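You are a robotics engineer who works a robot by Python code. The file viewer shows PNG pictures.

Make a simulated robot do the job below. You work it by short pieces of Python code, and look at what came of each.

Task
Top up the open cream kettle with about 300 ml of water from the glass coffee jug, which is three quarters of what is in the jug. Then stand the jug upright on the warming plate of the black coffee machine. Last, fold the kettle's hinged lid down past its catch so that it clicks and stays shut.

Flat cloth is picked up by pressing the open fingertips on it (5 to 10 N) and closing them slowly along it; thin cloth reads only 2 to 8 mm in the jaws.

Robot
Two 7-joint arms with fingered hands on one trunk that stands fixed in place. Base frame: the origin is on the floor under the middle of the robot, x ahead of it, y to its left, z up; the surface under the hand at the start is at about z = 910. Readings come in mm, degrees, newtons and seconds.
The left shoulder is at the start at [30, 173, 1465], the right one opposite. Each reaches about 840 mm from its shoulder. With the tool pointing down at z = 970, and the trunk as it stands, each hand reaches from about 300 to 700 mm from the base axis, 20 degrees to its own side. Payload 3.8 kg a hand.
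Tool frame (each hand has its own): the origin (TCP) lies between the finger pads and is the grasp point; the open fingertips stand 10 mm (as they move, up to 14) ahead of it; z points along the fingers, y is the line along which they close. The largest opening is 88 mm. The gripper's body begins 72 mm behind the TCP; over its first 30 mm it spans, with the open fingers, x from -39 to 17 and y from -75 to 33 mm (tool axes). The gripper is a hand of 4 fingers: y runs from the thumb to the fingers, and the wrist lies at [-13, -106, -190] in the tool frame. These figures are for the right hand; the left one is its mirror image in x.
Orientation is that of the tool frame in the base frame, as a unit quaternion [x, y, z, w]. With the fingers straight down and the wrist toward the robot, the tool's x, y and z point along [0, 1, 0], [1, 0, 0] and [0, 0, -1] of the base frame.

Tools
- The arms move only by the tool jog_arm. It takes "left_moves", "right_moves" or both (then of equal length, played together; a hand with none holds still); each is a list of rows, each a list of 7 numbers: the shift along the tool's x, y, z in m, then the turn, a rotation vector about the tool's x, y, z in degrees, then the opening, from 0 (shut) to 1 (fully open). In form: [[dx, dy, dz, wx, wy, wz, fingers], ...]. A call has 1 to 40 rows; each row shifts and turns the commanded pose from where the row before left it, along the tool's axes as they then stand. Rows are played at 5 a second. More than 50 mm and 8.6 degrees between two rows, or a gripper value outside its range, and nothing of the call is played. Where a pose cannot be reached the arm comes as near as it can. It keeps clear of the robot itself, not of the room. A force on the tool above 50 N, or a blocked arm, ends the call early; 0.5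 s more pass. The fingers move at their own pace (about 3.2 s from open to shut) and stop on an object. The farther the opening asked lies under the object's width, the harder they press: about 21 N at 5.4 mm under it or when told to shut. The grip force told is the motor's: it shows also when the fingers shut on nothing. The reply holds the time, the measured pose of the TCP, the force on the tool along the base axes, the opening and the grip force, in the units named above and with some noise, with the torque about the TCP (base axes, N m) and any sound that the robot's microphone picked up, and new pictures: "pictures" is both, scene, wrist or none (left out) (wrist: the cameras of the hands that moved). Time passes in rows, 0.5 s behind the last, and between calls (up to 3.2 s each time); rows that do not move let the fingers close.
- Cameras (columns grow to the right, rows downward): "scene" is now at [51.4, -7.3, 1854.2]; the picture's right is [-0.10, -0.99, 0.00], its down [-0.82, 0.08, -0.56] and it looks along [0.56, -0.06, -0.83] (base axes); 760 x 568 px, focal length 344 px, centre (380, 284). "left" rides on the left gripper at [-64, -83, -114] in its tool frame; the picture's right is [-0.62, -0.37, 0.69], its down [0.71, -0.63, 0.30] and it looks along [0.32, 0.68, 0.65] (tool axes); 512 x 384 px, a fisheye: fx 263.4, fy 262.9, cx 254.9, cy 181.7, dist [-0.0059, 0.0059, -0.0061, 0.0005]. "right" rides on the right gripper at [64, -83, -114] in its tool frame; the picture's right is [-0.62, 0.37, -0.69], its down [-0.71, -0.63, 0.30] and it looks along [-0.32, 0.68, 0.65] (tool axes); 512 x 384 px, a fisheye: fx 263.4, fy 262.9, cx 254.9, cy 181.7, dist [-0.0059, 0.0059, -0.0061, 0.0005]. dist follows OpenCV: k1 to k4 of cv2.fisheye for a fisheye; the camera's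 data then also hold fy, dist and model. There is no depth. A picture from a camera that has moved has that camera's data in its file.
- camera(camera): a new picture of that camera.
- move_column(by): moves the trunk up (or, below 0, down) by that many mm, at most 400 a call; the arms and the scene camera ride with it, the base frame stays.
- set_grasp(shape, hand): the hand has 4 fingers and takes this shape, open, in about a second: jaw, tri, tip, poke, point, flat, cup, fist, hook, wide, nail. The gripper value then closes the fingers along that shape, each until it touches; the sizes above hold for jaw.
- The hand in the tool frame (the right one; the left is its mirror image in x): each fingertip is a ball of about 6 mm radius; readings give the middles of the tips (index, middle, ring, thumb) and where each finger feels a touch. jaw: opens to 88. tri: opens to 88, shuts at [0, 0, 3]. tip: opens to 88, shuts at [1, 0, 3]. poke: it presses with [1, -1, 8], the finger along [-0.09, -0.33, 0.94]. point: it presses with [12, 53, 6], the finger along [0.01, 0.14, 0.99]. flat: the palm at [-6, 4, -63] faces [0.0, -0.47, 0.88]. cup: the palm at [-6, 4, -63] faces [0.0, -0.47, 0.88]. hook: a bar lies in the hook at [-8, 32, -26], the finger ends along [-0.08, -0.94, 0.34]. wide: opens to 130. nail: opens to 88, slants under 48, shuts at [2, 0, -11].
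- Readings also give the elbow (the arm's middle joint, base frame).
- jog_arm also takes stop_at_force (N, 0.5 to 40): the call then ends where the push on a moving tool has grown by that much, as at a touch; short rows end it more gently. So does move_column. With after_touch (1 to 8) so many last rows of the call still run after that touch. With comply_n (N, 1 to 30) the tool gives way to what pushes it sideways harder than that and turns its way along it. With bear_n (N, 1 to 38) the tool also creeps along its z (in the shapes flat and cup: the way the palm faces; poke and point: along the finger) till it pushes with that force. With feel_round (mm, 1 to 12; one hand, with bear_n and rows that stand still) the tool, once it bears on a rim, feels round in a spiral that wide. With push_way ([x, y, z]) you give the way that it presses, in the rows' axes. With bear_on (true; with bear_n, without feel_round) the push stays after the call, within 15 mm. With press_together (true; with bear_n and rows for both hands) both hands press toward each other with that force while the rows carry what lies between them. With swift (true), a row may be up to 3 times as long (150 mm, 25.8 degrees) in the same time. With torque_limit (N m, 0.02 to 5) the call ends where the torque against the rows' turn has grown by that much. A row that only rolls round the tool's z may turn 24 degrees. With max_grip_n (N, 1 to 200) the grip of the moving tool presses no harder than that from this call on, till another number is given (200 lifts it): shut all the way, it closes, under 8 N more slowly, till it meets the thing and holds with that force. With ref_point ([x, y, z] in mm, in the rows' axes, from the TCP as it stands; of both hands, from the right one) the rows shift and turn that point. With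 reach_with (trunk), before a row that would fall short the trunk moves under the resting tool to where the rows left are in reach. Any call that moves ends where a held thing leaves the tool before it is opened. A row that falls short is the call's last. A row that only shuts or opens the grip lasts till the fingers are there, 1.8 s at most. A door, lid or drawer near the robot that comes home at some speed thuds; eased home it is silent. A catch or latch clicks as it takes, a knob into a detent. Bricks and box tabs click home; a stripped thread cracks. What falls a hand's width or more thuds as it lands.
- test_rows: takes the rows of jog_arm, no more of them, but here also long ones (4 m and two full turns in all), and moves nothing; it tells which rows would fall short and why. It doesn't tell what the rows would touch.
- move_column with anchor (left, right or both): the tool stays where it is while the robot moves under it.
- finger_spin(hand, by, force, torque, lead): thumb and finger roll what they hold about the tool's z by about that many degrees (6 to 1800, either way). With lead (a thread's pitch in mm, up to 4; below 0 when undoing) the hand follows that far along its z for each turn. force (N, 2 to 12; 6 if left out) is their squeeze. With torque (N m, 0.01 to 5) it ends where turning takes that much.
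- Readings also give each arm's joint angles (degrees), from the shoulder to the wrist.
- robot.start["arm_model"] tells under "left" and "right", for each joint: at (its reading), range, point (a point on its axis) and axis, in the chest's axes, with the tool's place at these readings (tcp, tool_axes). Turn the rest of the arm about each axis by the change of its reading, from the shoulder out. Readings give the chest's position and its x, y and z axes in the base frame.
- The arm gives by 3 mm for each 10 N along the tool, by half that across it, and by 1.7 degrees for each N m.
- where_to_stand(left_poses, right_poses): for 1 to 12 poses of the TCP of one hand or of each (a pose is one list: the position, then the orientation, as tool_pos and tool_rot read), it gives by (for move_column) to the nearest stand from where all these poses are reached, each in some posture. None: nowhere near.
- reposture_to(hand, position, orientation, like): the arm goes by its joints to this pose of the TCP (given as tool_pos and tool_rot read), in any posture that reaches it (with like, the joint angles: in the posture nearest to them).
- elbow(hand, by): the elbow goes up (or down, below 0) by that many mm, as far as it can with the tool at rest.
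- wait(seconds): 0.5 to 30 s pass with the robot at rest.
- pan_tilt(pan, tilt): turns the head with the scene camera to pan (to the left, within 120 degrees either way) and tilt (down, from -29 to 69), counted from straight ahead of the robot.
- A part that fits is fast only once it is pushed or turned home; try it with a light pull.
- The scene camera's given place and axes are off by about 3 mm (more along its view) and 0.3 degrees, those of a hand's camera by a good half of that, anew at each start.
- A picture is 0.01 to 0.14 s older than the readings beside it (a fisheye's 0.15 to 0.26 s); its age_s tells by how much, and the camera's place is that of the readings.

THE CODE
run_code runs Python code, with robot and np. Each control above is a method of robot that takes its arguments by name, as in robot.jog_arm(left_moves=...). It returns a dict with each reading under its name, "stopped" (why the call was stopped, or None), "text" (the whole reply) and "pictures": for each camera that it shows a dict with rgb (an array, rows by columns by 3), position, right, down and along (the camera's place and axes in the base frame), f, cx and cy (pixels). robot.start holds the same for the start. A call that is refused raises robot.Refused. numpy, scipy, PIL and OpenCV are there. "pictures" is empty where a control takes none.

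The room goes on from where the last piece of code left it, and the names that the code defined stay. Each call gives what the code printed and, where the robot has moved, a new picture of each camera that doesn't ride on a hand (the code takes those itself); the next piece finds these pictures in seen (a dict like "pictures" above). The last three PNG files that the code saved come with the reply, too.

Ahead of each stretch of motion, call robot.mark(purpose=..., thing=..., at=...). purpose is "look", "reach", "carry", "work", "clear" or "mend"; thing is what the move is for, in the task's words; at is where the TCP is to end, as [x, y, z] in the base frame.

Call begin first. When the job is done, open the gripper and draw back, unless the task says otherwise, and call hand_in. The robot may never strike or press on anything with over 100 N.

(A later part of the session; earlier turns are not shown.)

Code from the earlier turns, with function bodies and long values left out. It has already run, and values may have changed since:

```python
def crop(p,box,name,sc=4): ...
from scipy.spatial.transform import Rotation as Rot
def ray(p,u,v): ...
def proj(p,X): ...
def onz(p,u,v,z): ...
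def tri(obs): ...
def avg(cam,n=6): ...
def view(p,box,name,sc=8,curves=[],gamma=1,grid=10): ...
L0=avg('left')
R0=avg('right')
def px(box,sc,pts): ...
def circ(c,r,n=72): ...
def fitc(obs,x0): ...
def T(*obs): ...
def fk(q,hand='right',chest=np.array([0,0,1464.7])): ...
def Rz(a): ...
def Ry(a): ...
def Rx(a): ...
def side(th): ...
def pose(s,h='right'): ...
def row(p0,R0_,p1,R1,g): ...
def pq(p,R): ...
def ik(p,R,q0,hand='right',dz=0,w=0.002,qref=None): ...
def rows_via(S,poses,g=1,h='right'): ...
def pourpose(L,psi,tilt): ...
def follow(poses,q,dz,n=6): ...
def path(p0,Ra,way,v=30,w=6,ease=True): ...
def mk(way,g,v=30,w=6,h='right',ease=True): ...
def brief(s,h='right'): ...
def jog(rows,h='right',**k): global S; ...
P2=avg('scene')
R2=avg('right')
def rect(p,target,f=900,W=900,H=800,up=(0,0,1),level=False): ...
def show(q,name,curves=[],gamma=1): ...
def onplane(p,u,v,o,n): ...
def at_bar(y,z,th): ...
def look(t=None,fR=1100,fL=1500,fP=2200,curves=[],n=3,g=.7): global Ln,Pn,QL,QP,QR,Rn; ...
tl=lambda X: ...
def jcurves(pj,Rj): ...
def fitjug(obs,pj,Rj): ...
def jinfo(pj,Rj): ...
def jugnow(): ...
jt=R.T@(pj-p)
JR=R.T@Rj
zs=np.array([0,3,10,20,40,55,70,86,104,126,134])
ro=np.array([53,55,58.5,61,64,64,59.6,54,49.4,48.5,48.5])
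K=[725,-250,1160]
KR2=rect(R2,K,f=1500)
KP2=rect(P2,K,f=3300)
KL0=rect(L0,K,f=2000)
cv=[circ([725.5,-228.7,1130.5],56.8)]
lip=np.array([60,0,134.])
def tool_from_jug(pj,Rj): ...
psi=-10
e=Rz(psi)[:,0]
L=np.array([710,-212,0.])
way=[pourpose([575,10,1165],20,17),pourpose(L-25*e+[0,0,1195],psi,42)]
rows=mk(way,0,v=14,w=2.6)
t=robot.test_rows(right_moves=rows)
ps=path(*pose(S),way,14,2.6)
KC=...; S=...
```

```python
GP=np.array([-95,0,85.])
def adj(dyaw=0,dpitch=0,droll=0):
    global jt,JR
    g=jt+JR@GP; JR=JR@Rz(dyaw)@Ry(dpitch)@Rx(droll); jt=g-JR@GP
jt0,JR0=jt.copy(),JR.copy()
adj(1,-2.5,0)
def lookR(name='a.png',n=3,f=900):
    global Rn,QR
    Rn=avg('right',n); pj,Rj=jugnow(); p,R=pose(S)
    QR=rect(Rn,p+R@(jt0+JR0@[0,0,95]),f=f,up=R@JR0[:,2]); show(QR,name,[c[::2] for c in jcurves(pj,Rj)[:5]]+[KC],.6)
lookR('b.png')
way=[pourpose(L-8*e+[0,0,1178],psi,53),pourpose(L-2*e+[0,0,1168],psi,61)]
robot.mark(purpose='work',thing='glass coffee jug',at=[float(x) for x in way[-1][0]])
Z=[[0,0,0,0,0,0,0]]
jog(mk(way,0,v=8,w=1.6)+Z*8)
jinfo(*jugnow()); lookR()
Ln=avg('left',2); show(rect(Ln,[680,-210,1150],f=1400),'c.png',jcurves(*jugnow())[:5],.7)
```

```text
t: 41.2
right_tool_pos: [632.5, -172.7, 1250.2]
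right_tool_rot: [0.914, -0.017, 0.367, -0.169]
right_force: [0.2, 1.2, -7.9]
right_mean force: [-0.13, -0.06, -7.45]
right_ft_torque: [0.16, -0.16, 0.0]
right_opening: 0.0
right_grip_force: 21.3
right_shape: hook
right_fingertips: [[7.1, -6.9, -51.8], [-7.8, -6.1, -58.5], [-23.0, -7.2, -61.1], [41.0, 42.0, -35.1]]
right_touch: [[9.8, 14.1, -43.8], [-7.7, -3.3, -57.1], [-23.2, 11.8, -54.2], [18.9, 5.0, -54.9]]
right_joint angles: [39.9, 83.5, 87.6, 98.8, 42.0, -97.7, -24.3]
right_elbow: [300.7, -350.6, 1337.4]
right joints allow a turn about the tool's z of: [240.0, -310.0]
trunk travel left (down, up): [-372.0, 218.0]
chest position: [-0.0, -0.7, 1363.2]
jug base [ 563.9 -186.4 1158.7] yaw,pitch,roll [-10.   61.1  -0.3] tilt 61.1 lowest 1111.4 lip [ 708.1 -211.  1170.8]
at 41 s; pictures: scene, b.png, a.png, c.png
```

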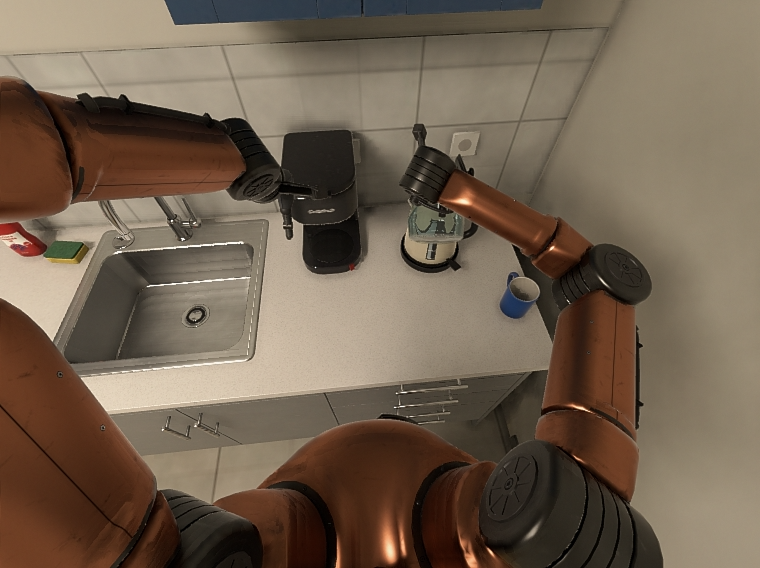

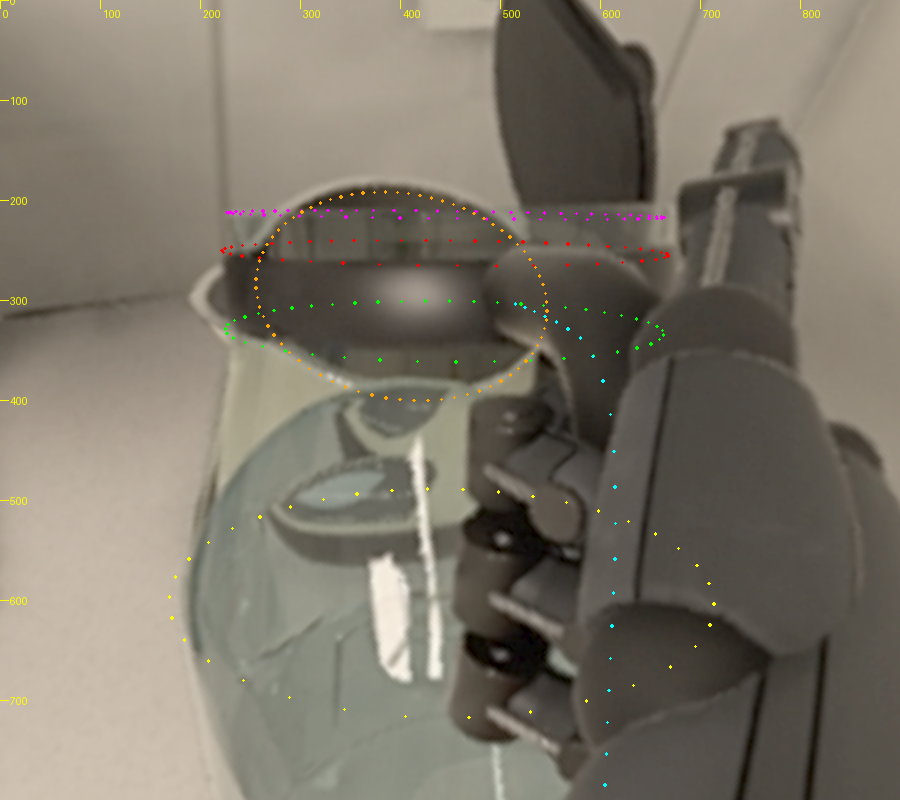

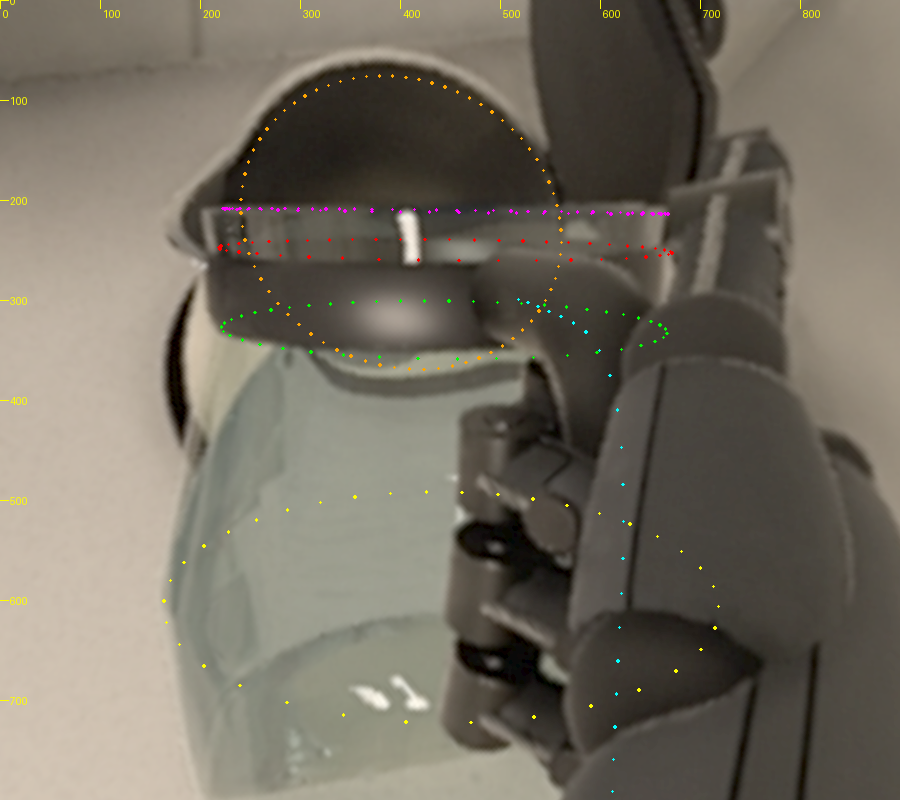

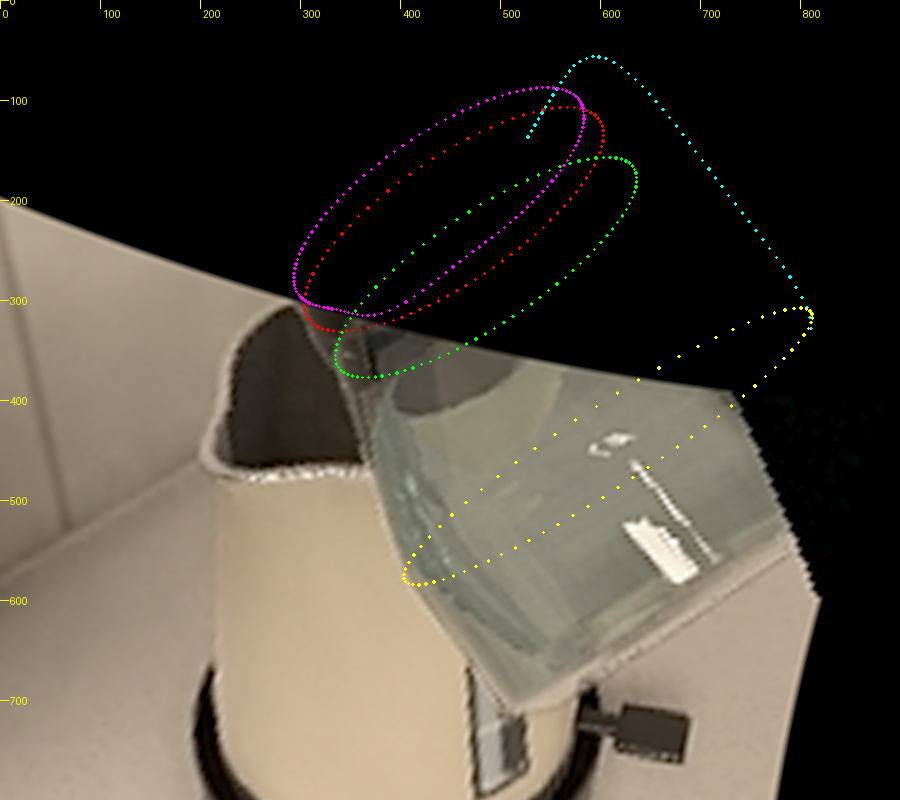

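```python
adj(2,0,0); W0=7.80
L=np.array([713,-214,0.])
way=[pourpose(L+[0,0,1162],psi,71)]
robot.mark(purpose='work',thing='glass coffee jug',at=[float(x) for x in way[-1][0]])
jog(mk(way,0,v=8,w=.6)+Z*4)
for i in range(2):
    S=robot.wait(seconds=1); print(S['right_mean force'],'poured',(W0+S['right_mean force'][2])/9.81*1000)
jinfo(*jugnow()); lookR()
Ln=avg('left',2); show(rect(Ln,[680,-210,1100],f=1200),'c.png',jcurves(*jugnow())[:5],.7)
Pn=avg('scene',2); show(rect(Pn,[680,-210,1100],f=2000),'b.png',[],.7)
```

```text
t: 45.9
right_tool_pos: [650.9, -179.0, 1252.2]
right_tool_rot: [0.942, -0.04, 0.289, -0.164]
right_force: [-0.8, 0.3, -6.8]
right_mean force: [-0.23, -0.15, -7.16]
right_ft_torque: [0.17, -0.26, 0.0]
right_opening: 0.0
right_grip_force: 20.4
right_shape: hook
right_fingertips: [[7.1, -6.9, -51.8], [-7.8, -6.1, -58.5], [-23.0, -7.2, -61.1], [41.0, 42.0, -35.1]]
right_touch: [[10.1, 14.1, -43.8], [-8.0, -3.2, -56.9], [-23.1, 12.2, -54.7], [19.2, 5.5, -56.0]]
right_joint angles: [33.5, 81.6, 88.4, 84.4, 50.3, -99.6, -32.9]
right_elbow: [317.5, -327.3, 1360.5]
right joints allow a turn about the tool's z of: [240.0, -270.0]
trunk travel left (down, up): [-372.0, 218.0]
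chest position: [-0.0, -0.7, 1363.2]
[0.2, 0.0, -7.07] poured 74.41386340468904
[0.11, -0.07, -7.06] poured 75.43323139653417
jug base [ 567.9 -187.9 1173.8] yaw,pitch,roll [-9.8 70.8  0.1] tilt 70.8 lowest 1122.8 lip [ 712.  -213.1 1161.2]
at 53 s; pictures: scene, a.png, c.png, b.png
```

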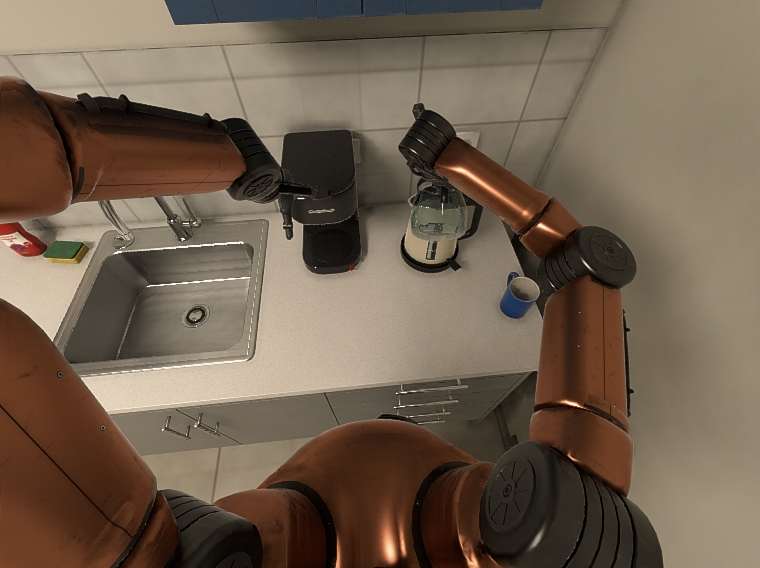

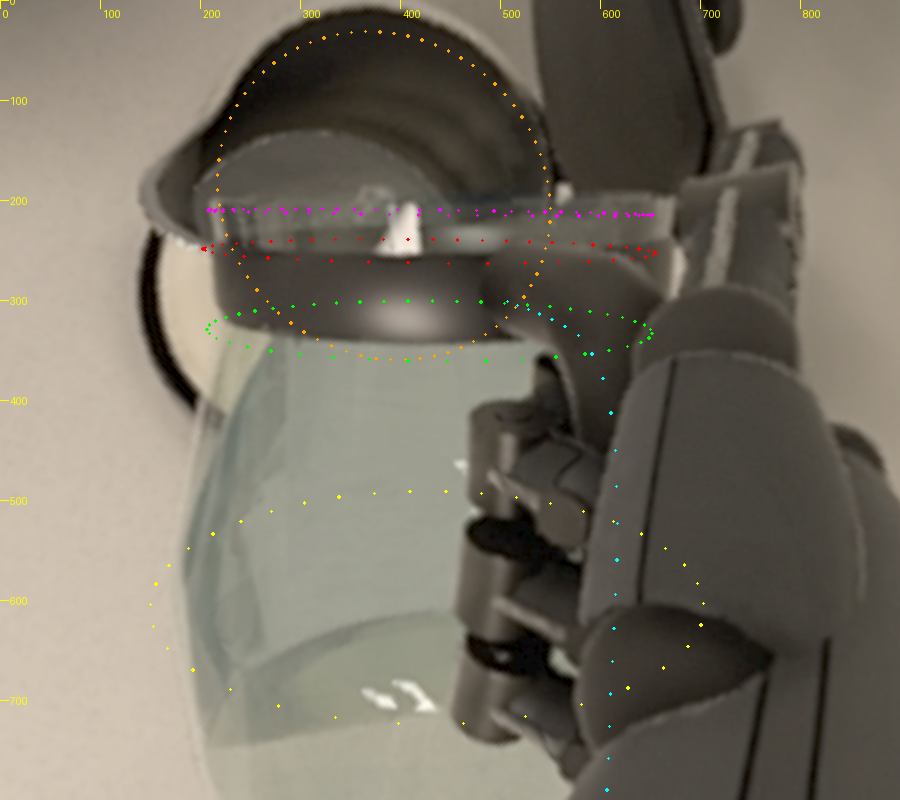

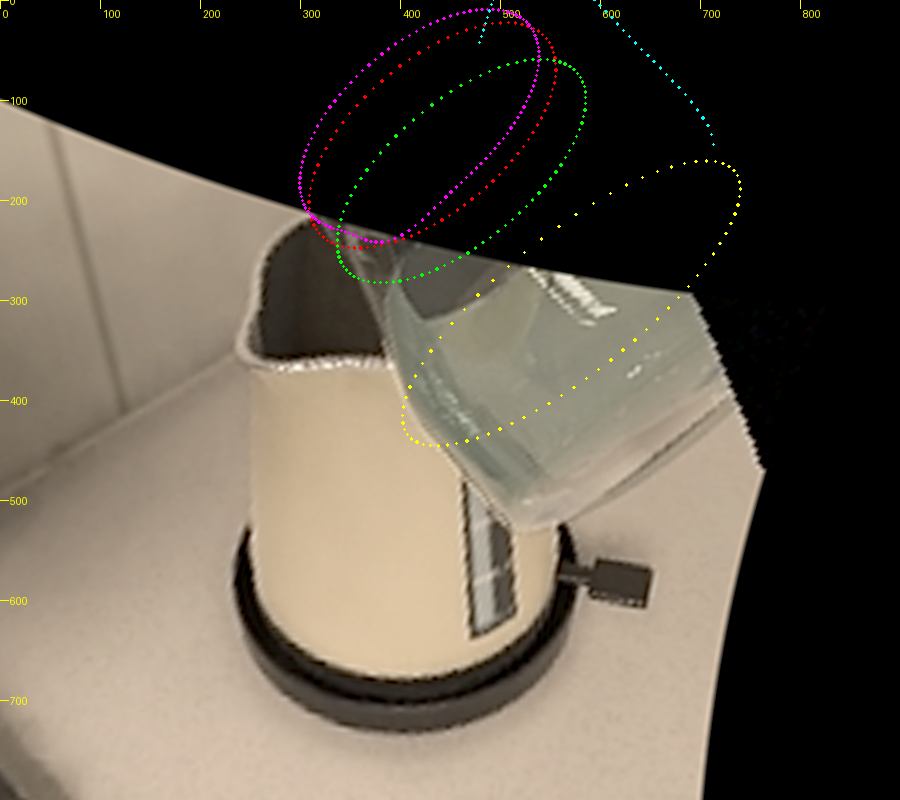

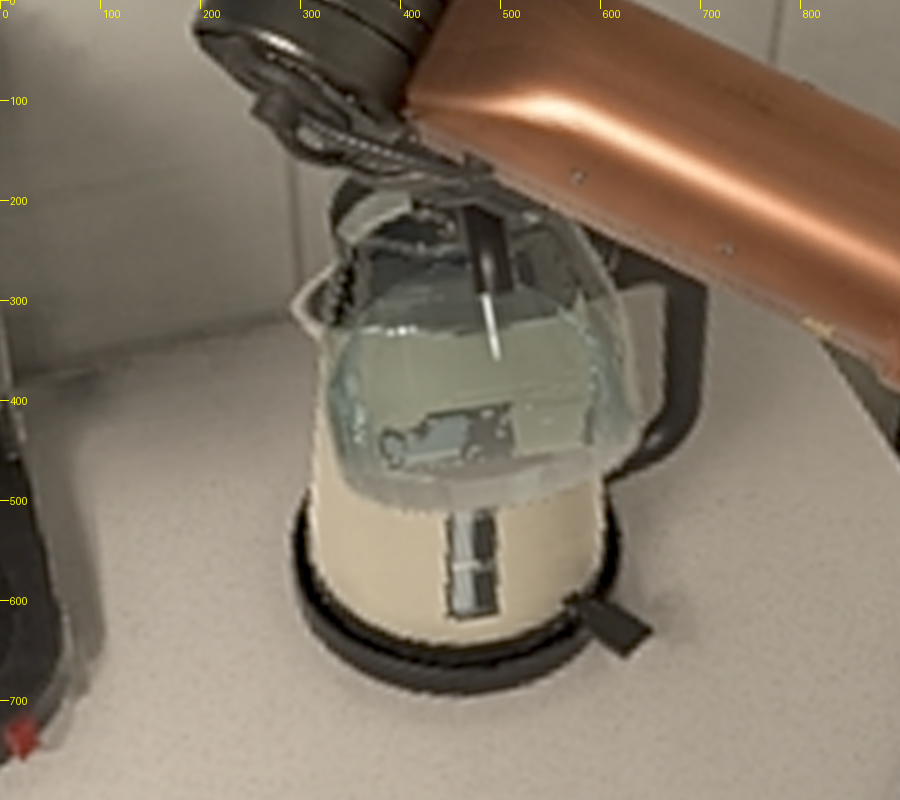

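```python
adj(-2,-2,-2.5)
jinfo(*jugnow()); lookR('b.png')
def tipmore(deg,shift=(0,0,0),w=.6):
    p,R=pose(S); l=p+R@(jt+JR@lip); D=Rz(psi)@Ry(deg)@Rz(-psi)
    n=int(np.ceil(abs(deg)/w)); ps=[]
    for s in np.arange(1,n+1)/n:
        D=Rz(psi)@Ry(deg*s)@Rz(-psi); ps.append((l+np.array(shift)*s+D@(p-l),D@R))
    robot.mark(purpose='work',thing='glass coffee jug',at=[float(x) for x in ps[-1][0]])
    return [[float(x) for x in r] for r in rows_via(S,ps,0)]
def weigh(t=2):
    global S
    S=robot.wait(seconds=t); print(S['t'],S['right_mean force'],'poured',round((W0+S['right_mean force'][2])/9.81*1000),S['right_ft_torque'])
jog(tipmore(10,(-2,0,-5))+Z*4); weigh(2)
jinfo(*jugnow()); lookR()
Ln=avg('left',2); show(rect(Ln,[680,-210,1100],f=1200),'c.png',jcurves(*jugnow())[:5],.7)
```

```text
jug base [ 570.8 -195.6 1172.4] yaw,pitch,roll [-15.3  68.7  -7.6] tilt 68.9 lowest 1122.0 lip [ 715.8 -217.  1164.6]
t: 63.0
right_tool_pos: [665.7, -181.7, 1258.6]
right_tool_rot: [0.96, -0.059, 0.208, -0.176]
right_force: [-0.2, 0.7, -6.9]
right_mean force: [-0.11, -0.43, -6.16]
right_ft_torque: [0.12, -0.25, -0.03]
right_opening: 0.0
right_grip_force: 20.3
right_shape: hook
right_fingertips: [[7.1, -6.9, -51.8], [-7.8, -6.1, -58.5], [-23.0, -7.2, -61.1], [41.2, 40.5, -34.8]]
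right_touch: [[10.3, 13.8, -43.2], [-8.4, -3.0, -57.3], [-23.9, 12.4, -54.3], [19.8, 5.2, -54.9]]
right_joint angles: [26.1, 80.4, 89.0, 67.3, 57.2, -101.3, -43.1]
right_elbow: [332.0, -294.4, 1376.2]
right joints allow a turn about the tool's z of: [40.0, -120.0]
trunk travel left (down, up): [-372.0, 218.0]
chest position: [-0.1, -0.7, 1363.2]
65.4 [0.06, -0.04, -5.99] poured 185 [0.11, -0.23, -0.01]
jug base [ 573.3 -195.8 1192.8] yaw,pitch,roll [-18.6  78.6 -10.9] tilt 78.8 lowest 1139.9 lip [ 715.  -216.6 1160.1]
at 69 s; pictures: scene, b.png, a.png, c.png
```

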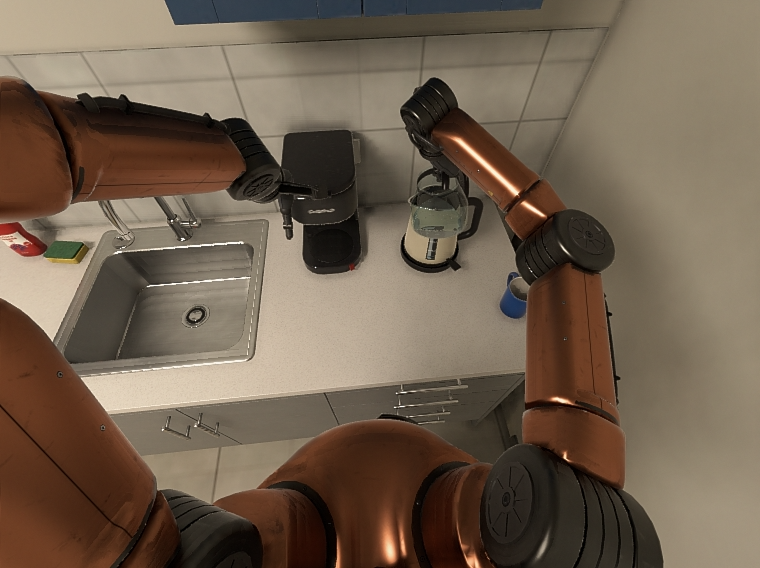

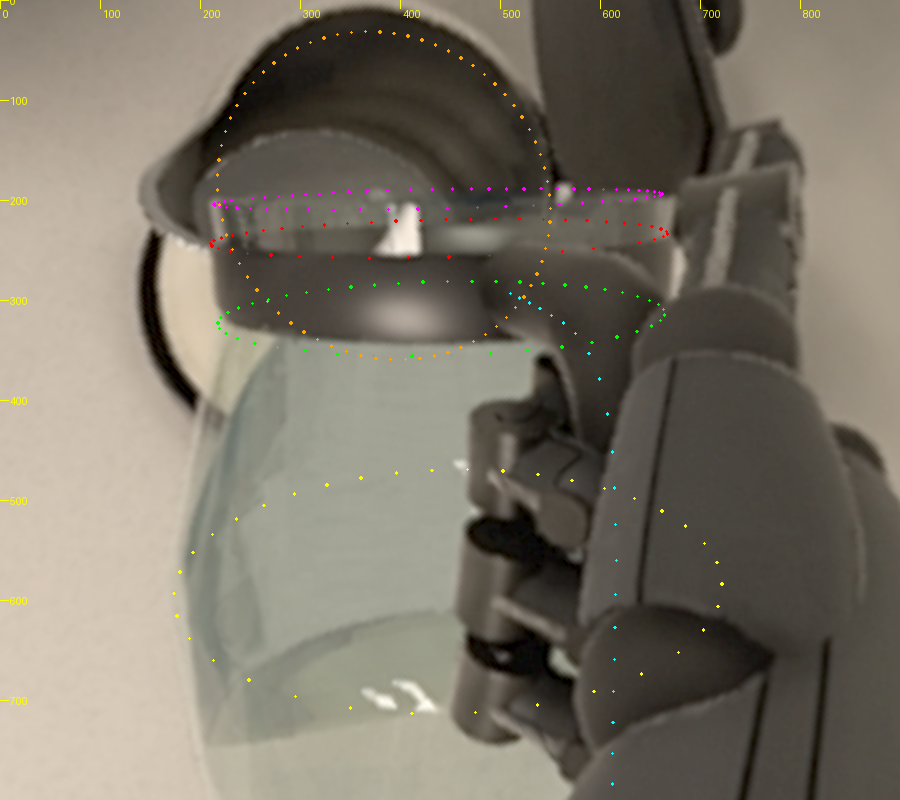

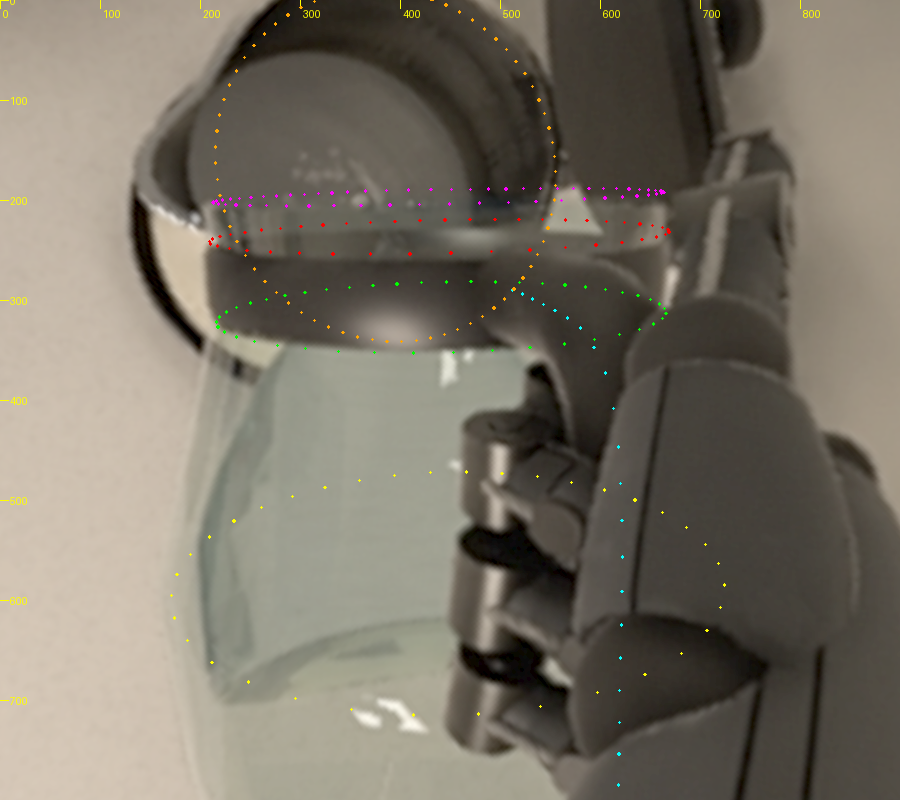

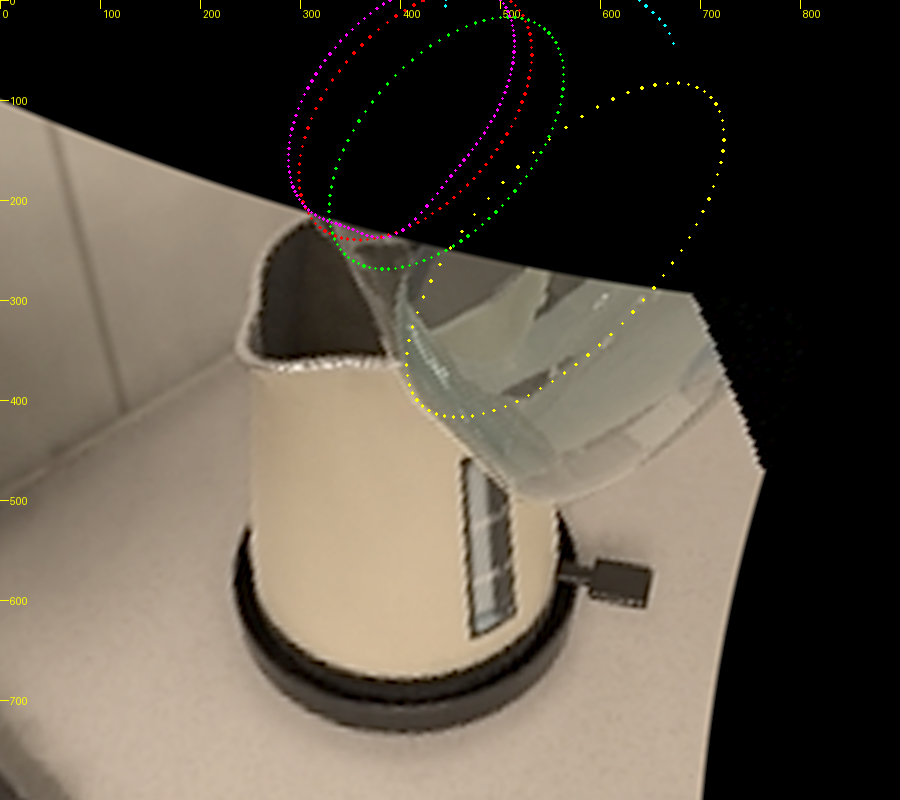

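```python
rows=tipmore(7,(-3,3,-2))
t=robot.test_rows(right_moves=rows); print(t['text'])
if 'every row' in t['text']:
    jog(rows+Z*4); weigh(2.5)
    jinfo(*jugnow()); lookR()
    Ln=avg('left',2); show(rect(Ln,[680,-210,1100],f=1200),'c.png',[],.7)
```

```text
every row is in reach
right fingertips at the last pose, as now bent (base frame): [[665.0, -194.0, 1313.0], [649.0, -193.0, 1315.0], [634.0, -189.0, 1314.0], [699.0, -239.0, 1290.0]]
t: 72.8
right_tool_pos: [675.4, -183.0, 1262.7]
right_tool_rot: [0.97, -0.071, 0.148, -0.18]
right_force: [-0.2, 0.9, -5.4]
right_mean force: [-0.42, -0.25, -4.87]
right_ft_torque: [0.11, -0.21, 0.0]
right_opening: 0.0
right_grip_force: 21.2
right_shape: hook
right_fingertips: [[7.1, -6.9, -51.8], [-7.8, -6.1, -58.5], [-23.0, -7.2, -61.1], [41.2, 40.5, -34.8]]
right_touch: [[9.9, 13.7, -44.6], [-8.1, -2.6, -56.9], [-23.9, 11.7, -53.7], [20.1, 5.3, -55.0]]
right_joint angles: [18.3, 79.7, 88.2, 50.6, 60.3, -102.7, -52.5]
right_elbow: [345.7, -254.4, 1392.9]
right joints allow a turn about the tool's z of: [10.0, -120.0]
trunk travel left (down, up): [-372.0, 218.0]
chest position: [-0.1, -0.6, 1363.2]
75.7 [0.03, 0.09, -5.04] poured 281 [0.1, -0.26, 0.0]
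jug base [ 575.5 -196.2 1208.4] yaw,pitch,roll [-35.4  85.3 -27.9] tilt 85.9 lowest 1154.6 lip [ 712.1 -216.3 1158.3]
at 79 s; pictures: scene, a.png, c.png
```

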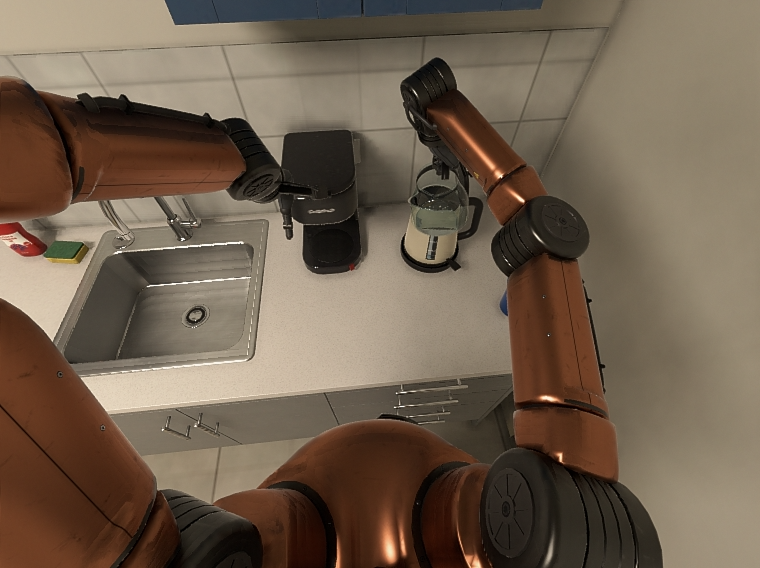

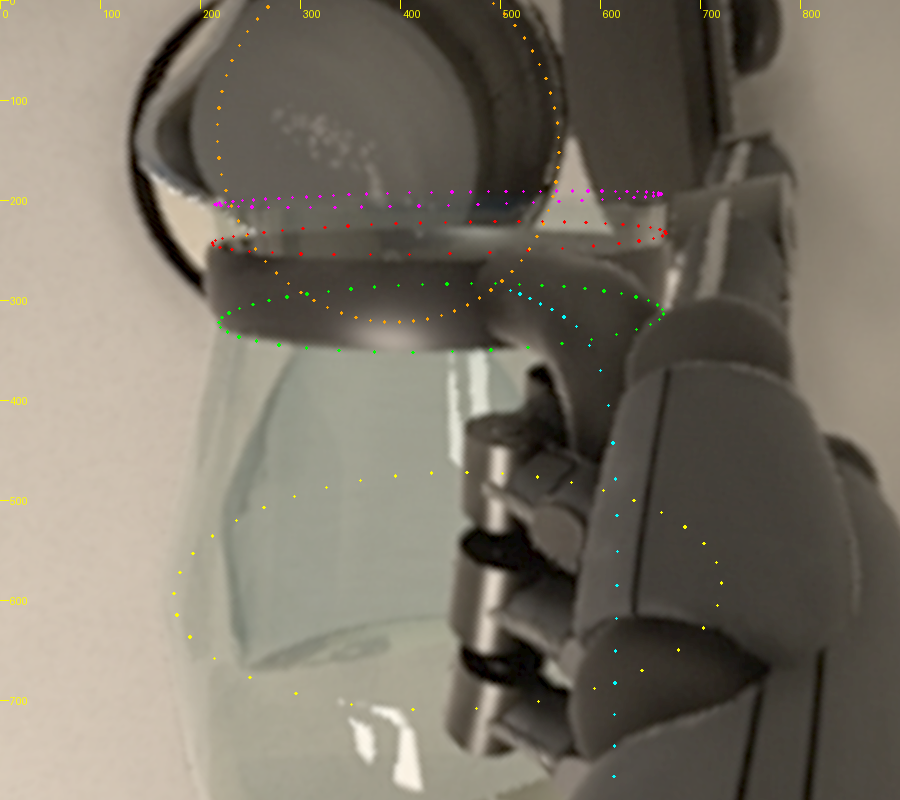

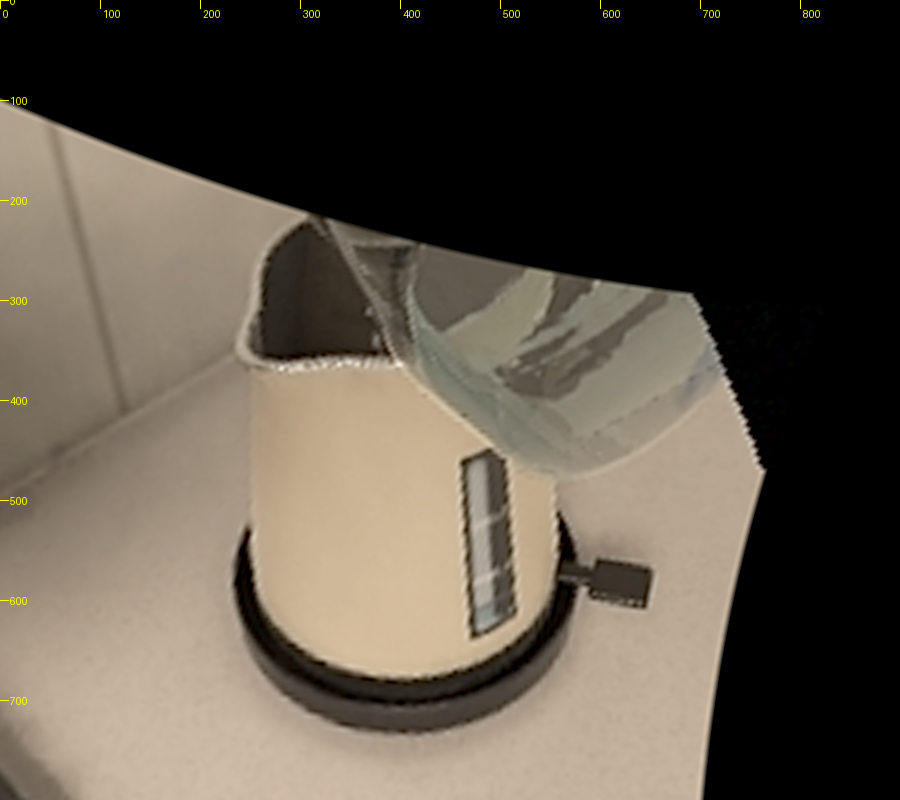

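```python
weigh(4)
poured=(W0+S['right_mean force'][2])/9.81*1000
if poured<292:
    d=min(1.8,(299-poured)/12); print('tip',d)
    jog(tipmore(d,w=.3)+Z*5); weigh(3)
lookR()
```

```text
86.7 [0.1, 0.06, -4.87] poured 299 [0.1, -0.22, 0.04]
at 87 s; pictures: scene, a.png
```

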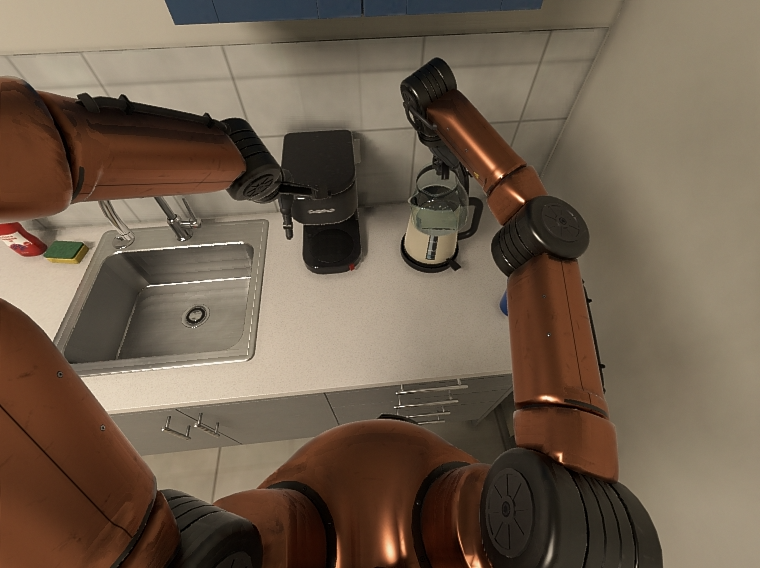

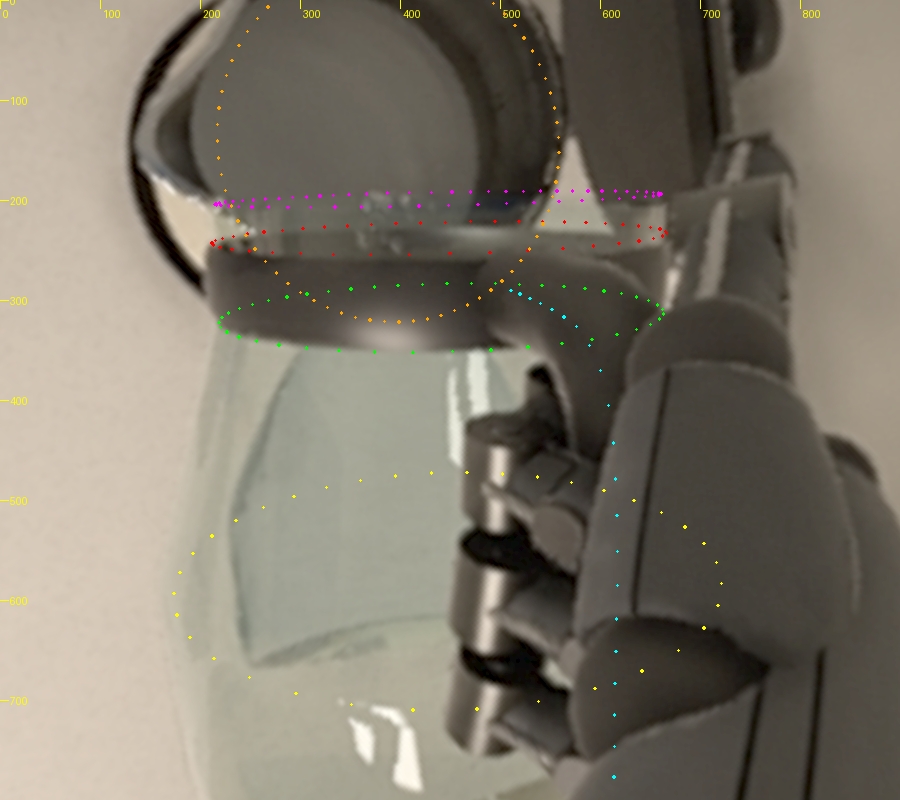

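```python
adj(0.5,1,1.5)
pj,Rj=jugnow(); l=pj+Rj@lip; print(l)
hd=15; PL=np.array([751,70,950.]); pre=PL-Rz(hd)[:,0]*170+[0,0,20]
way=[pourpose(l+[0,0,7],-10,72),pourpose([703,-208,1182],-9,55),pourpose([675,-185,1200],-5,36),tool_from_jug([565,-85,1050],Rz(5)@Ry(14)),tool_from_jug(pre,Rz(hd))]
rows=mk(way,0,v=14,w=2.8); print(len(rows))
t=robot.test_rows(right_moves=rows); print(t['text'])
ps=path(*pose(S),way,14,2.8)
BODY=np.vstack([circ([0,0,z],np.interp(z,zs,ro),36) for z in range(0,135,6)])
def kclear(X):
    r=np.hypot(X[:,0]-726,X[:,1]+225); rk=np.interp(X[:,2],[910,950,1130],[85,78,58])
    return np.hypot(np.maximum(r-rk,0),np.maximum(X[:,2]-1130,0)).min()
print(np.array([np.r_[p+R@(jt+JR@lip),np.degrees(np.arccos((R@JR)[2,2])),kclear(p+(jt+BODY@JR.T)@R.T),(p+(jt+BODY@JR.T)@R.T)[:,0].max(),p+R@[-13,-106,-190]] for p,R in ps[::3]+ps[-1:]]).round(0))
print(robot.test_rows(right_moves=rows_via(S,way+[tool_from_jug(PL,Rz(hd))],0))['text'])
```

```text
[ 709.423 -215.868 1157.322]
39
every row is in reach
right fingertips at the last pose, as now bent (base frame): [[489.0, 12.0, 1068.0], [487.0, 9.0, 1052.0], [486.0, 11.0, 1036.0], [524.0, -18.0, 1107.0]]
[[ 710. -216. 1158.   86.   31.  712.  608. -145. 1467.]
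 [ 710. -216. 1160.   79.   27.  709.  570. -142. 1453.]
 [ 709. -216. 1166.   70.   24.  706.  529. -137. 1435.]
 [ 707. -213. 1174.   62.   24.  702.  490. -129. 1413.]
 [ 702. -207. 1183.   54.   27.  694.  452. -121. 1387.]
 [ 689. -200. 1192.   46.   34.  681.  412. -116. 1357.]
 [ 677. -188. 1199.   38.   42.  666.  376. -113. 1322.]
 [ 669. -164. 1198.   29.   46.  658.  351. -103. 1276.]
 [ 661. -124. 1185.   21.   59.  650.  332.  -83. 1218.]
 [ 656.  -81. 1167.   15.   77.  644.  323.  -62. 1161.]
 [ 652.  -44. 1150.    9.   97.  644.  321.  -43. 1114.]
 [ 649.   -7. 1131.    5.  119.  646.  321.  -24. 1071.]
 [ 646.   29. 1111.    1.  144.  649.  324.   -3. 1029.]
 [ 645.   42. 1104.    0.  152.  651.  326.    4. 1015.]]
right hand would fall short: row 6 (row 6: joint 2 at its end (1 is at the shoulder); short by 18.0 mm and 0.0 degrees; the last pose is in reach with the trunk moved by -100.0 mm; with reach_with the robot looks for a place from which the rows are in reach)
right fingertips at the last pose, as now bent (base frame): [[654.0, 55.0, 1047.0], [652.0, 53.0, 1032.0], [651.0, 54.0, 1016.0], [689.0, 25.0, 1087.0]]
at 87 s; pictures: scene
```

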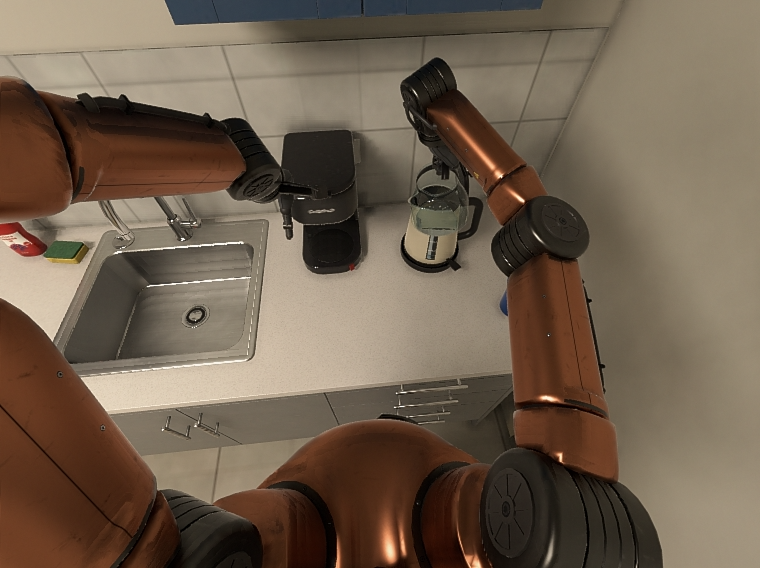

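```python
for hd in (20,25,30,35):
    pre=PL-Rz(hd)[:,0]*170+[0,0,20]
    way=[pourpose(l+[0,0,7],-10,72),pourpose([703,-208,1182],-9,55),pourpose([675,-185,1200],-3,36),tool_from_jug([565,-100,1050],Rz(hd/2)@Ry(14)),tool_from_jug(pre,Rz(hd))]
    print(hd,robot.test_rows(right_moves=rows_via(S,way+[tool_from_jug(PL+[0,0,12],Rz(hd)),tool_from_jug(PL+[0,0,-5],Rz(hd)@Ry(-3))],0))['text'])
    for q,e,pts in follow([pose(S)]+way+[tool_from_jug(PL,Rz(hd))],np.array(S['right_joint angles']),-100)[-2:]: print('   ',q.round(0),round(e,1),'elbow',pts[3].round(0),'wrist',pts[5].round(0))
```

```text
20 right hand would fall short: row 7 (row 7: joint 2 at its end (1 is at the shoulder); short by 20.0 mm and 3.0 degrees; the last pose is in reach with the trunk moved by -100.0 mm; with reach_with the robot looks for a place from which the rows are in reach)
right fingertips at the last pose, as now bent (base frame): [[651.0, 45.0, 1037.0], [650.0, 43.0, 1021.0], [650.0, 44.0, 1006.0], [687.0, 18.0, 1078.0]]
    [ 42. 114.  40.  91. -59. -79.  33.] 0.0 elbow [ 254. -283. 1159.] wrist [ 334.  -33. 1015.]
    [ -7. 118.   2.  28.  -4. -63.  76.] 4.9 elbow [ 296.  -79. 1205.] wrist [ 490.   23. 1001.]
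25 right hand would fall short: row 7 (row 7: joint 2 at its end (1 is at the shoulder); short by 16.0 mm and 2.0 degrees; the last pose is in reach with the trunk moved by -100.0 mm; with reach_with the robot looks for a place from which the rows are in reach)
right fingertips at the last pose, as now bent (base frame): [[654.0, 36.0, 1037.0], [653.0, 34.0, 1021.0], [653.0, 36.0, 1006.0], [692.0, 12.0, 1078.0]]
    [ 47. 111.  40.  92. -63. -71.  38.] 0.0 elbow [ 246. -309. 1165.] wrist [ 344.  -69. 1015.]
    [ -4. 118.   4.  27. -15. -61.  80.] 2.2 elbow [ 297.  -93. 1200.] wrist [497.   2. 998.]
30 right hand would fall short: row 7 (row 7: joint 2 at its end (1 is at the shoulder); short by 14.0 mm and 2.0 degrees; the last pose is in reach with the trunk moved by -100.0 mm; with reach_with the robot looks for a place from which the rows are in reach)
right fingertips at the last pose, as now bent (base frame): [[657.0, 28.0, 1037.0], [657.0, 26.0, 1021.0], [656.0, 27.0, 1006.0], [697.0, 7.0, 1078.0]]
    [ 50. 109.  40.  91. -69. -63.  44.] 0.0 elbow [ 238. -329. 1172.] wrist [ 358. -104. 1015.]
    [  0. 118.   9.  25. -28. -59.  85.] 1.1 elbow [ 298. -107. 1195.] wrist [504. -19. 996.]
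35 right hand would fall short: row 7 (row 7: joint 2 at its end (1 is at the shoulder); short by 14.0 mm and 2.0 degrees; the last pose is in reach with the trunk moved by -100.0 mm; with reach_with the robot looks for a place from which the rows are in reach)
right fingertips at the last pose, as now bent (base frame): [[661.0, 20.0, 1037.0], [661.0, 18.0, 1021.0], [661.0, 19.0, 1006.0], [703.0, 3.0, 1078.0]]
    [ 52. 106.  41.  89. -76. -56.  52.] 0.0 elbow [ 233. -344. 1179.] wrist [ 374. -137. 1015.]
    [  2. 118.   9.  23. -37. -57.  92.] 1.5 elbow [ 298. -116. 1192.] wrist [512. -40. 997.]
at 87 s; pictures: scene
```

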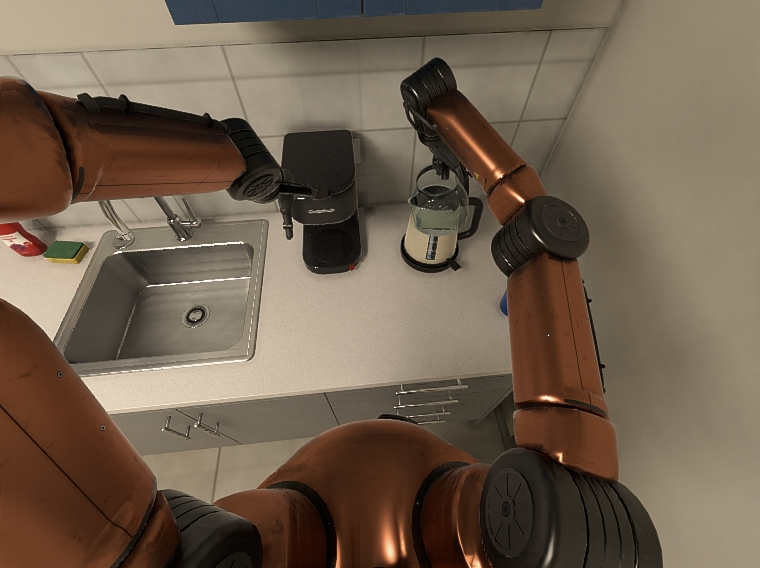

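```python
hd=18; pre=PL-Rz(hd)[:,0]*175+[0,0,20]
way=[pourpose(l+[0,0,7],-10,72),pourpose([703,-208,1182],-9,55),pourpose([675,-185,1202],-5,36),tool_from_jug([562,-90,1072],Rz(7)@Ry(14)),tool_from_jug(pre+[0,0,70],Rz(hd))]
rows=mk(way,0,v=14,w=2.8); print(len(rows))
t=robot.test_rows(right_moves=rows); print(t['text'])
if 'every row' in t['text']:
    robot.mark(purpose='carry',thing='glass coffee jug',at=[float(x) for x in tool_from_jug(pre,Rz(hd))[0]])
    jog(rows)
    if not S['stopped']:
        S=robot.move_column(by=-70); brief(S)
    weigh(2)
    pj,Rj=jugnow(); jinfo(pj,Rj)
    look(t=pj+Rj@[0,0,90],fR=800,fL=1200,curves=[c[::3] for c in jcurves(pj,Rj)[:4]])
```

```text
37
every row is in reach
right fingertips at the last pose, as now bent (base frame): [[488.0, -4.0, 1137.0], [486.0, -6.0, 1122.0], [485.0, -5.0, 1106.0], [525.0, -32.0, 1177.0]]
t: 94.4
right_tool_pos: [529.7, 26.8, 1142.1]
right_tool_rot: [0.584, 0.234, 0.731, -0.264]
right_force: [-0.3, -0.9, -4.2]
right_ft_torque: [0.01, 0.19, -0.02]
right_opening: 0.0
right_grip_force: 20.3
right_shape: hook
right_fingertips: [[7.1, -6.9, -51.8], [-8.3, -7.4, -57.4], [-23.1, -7.5, -61.6], [41.2, 40.5, -34.8]]
right_touch: [[9.7, 15.0, -42.3], [-8.3, -2.9, -57.5], [-22.6, 10.7, -54.5], [18.2, 5.3, -53.2]]
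right_joint angles: [38.3, 106.4, 42.2, 105.2, -48.8, -86.9, 24.4]
right_elbow: [282.5, -292.4, 1198.1]
right joints allow a turn about the tool's z of: [290.0, -310.0]
trunk travel left (down, up): [-372.0, 218.0]
chest position: [-0.3, -0.3, 1363.4]
t: 95.8
right_tool_pos: [531.4, 26.3, 1071.7]
right_tool_rot: [0.581, 0.235, 0.733, -0.263]
right_force: [0.6, -0.5, -4.6]
right_ft_torque: [0.07, 0.2, -0.02]
right_opening: 0.0
right_grip_force: 21.0
right_shape: hook
right_fingertips: [[7.1, -6.9, -51.8], [-8.3, -7.4, -57.4], [-23.1, -7.5, -61.6], [41.2, 40.5, -34.8]]
right_touch: [[10.7, 14.1, -41.7], [-7.8, -2.8, -57.2], [-22.8, 10.9, -54.9], [19.1, 5.9, -53.5]]
right_joint angles: [38.5, 106.6, 42.3, 104.8, -49.6, -86.7, 24.5]
right_elbow: [283.2, -292.5, 1128.5]
trunk travel left (down, up): [-302.0, 288.0]
chest position: [0.6, 0.1, 1294.8]
97.8 [0.07, 0.12, -4.81] poured 305 [0.03, 0.17, 0.0]
jug base [584.7  18.6 972.2] yaw,pitch,roll [17.8 -0.3  0.2] tilt 0.3 lowest 971.9 lip [ 641.4   36.4 1106.5]
at 98 s; pictures: scene, a.png, b.png, c.png
```

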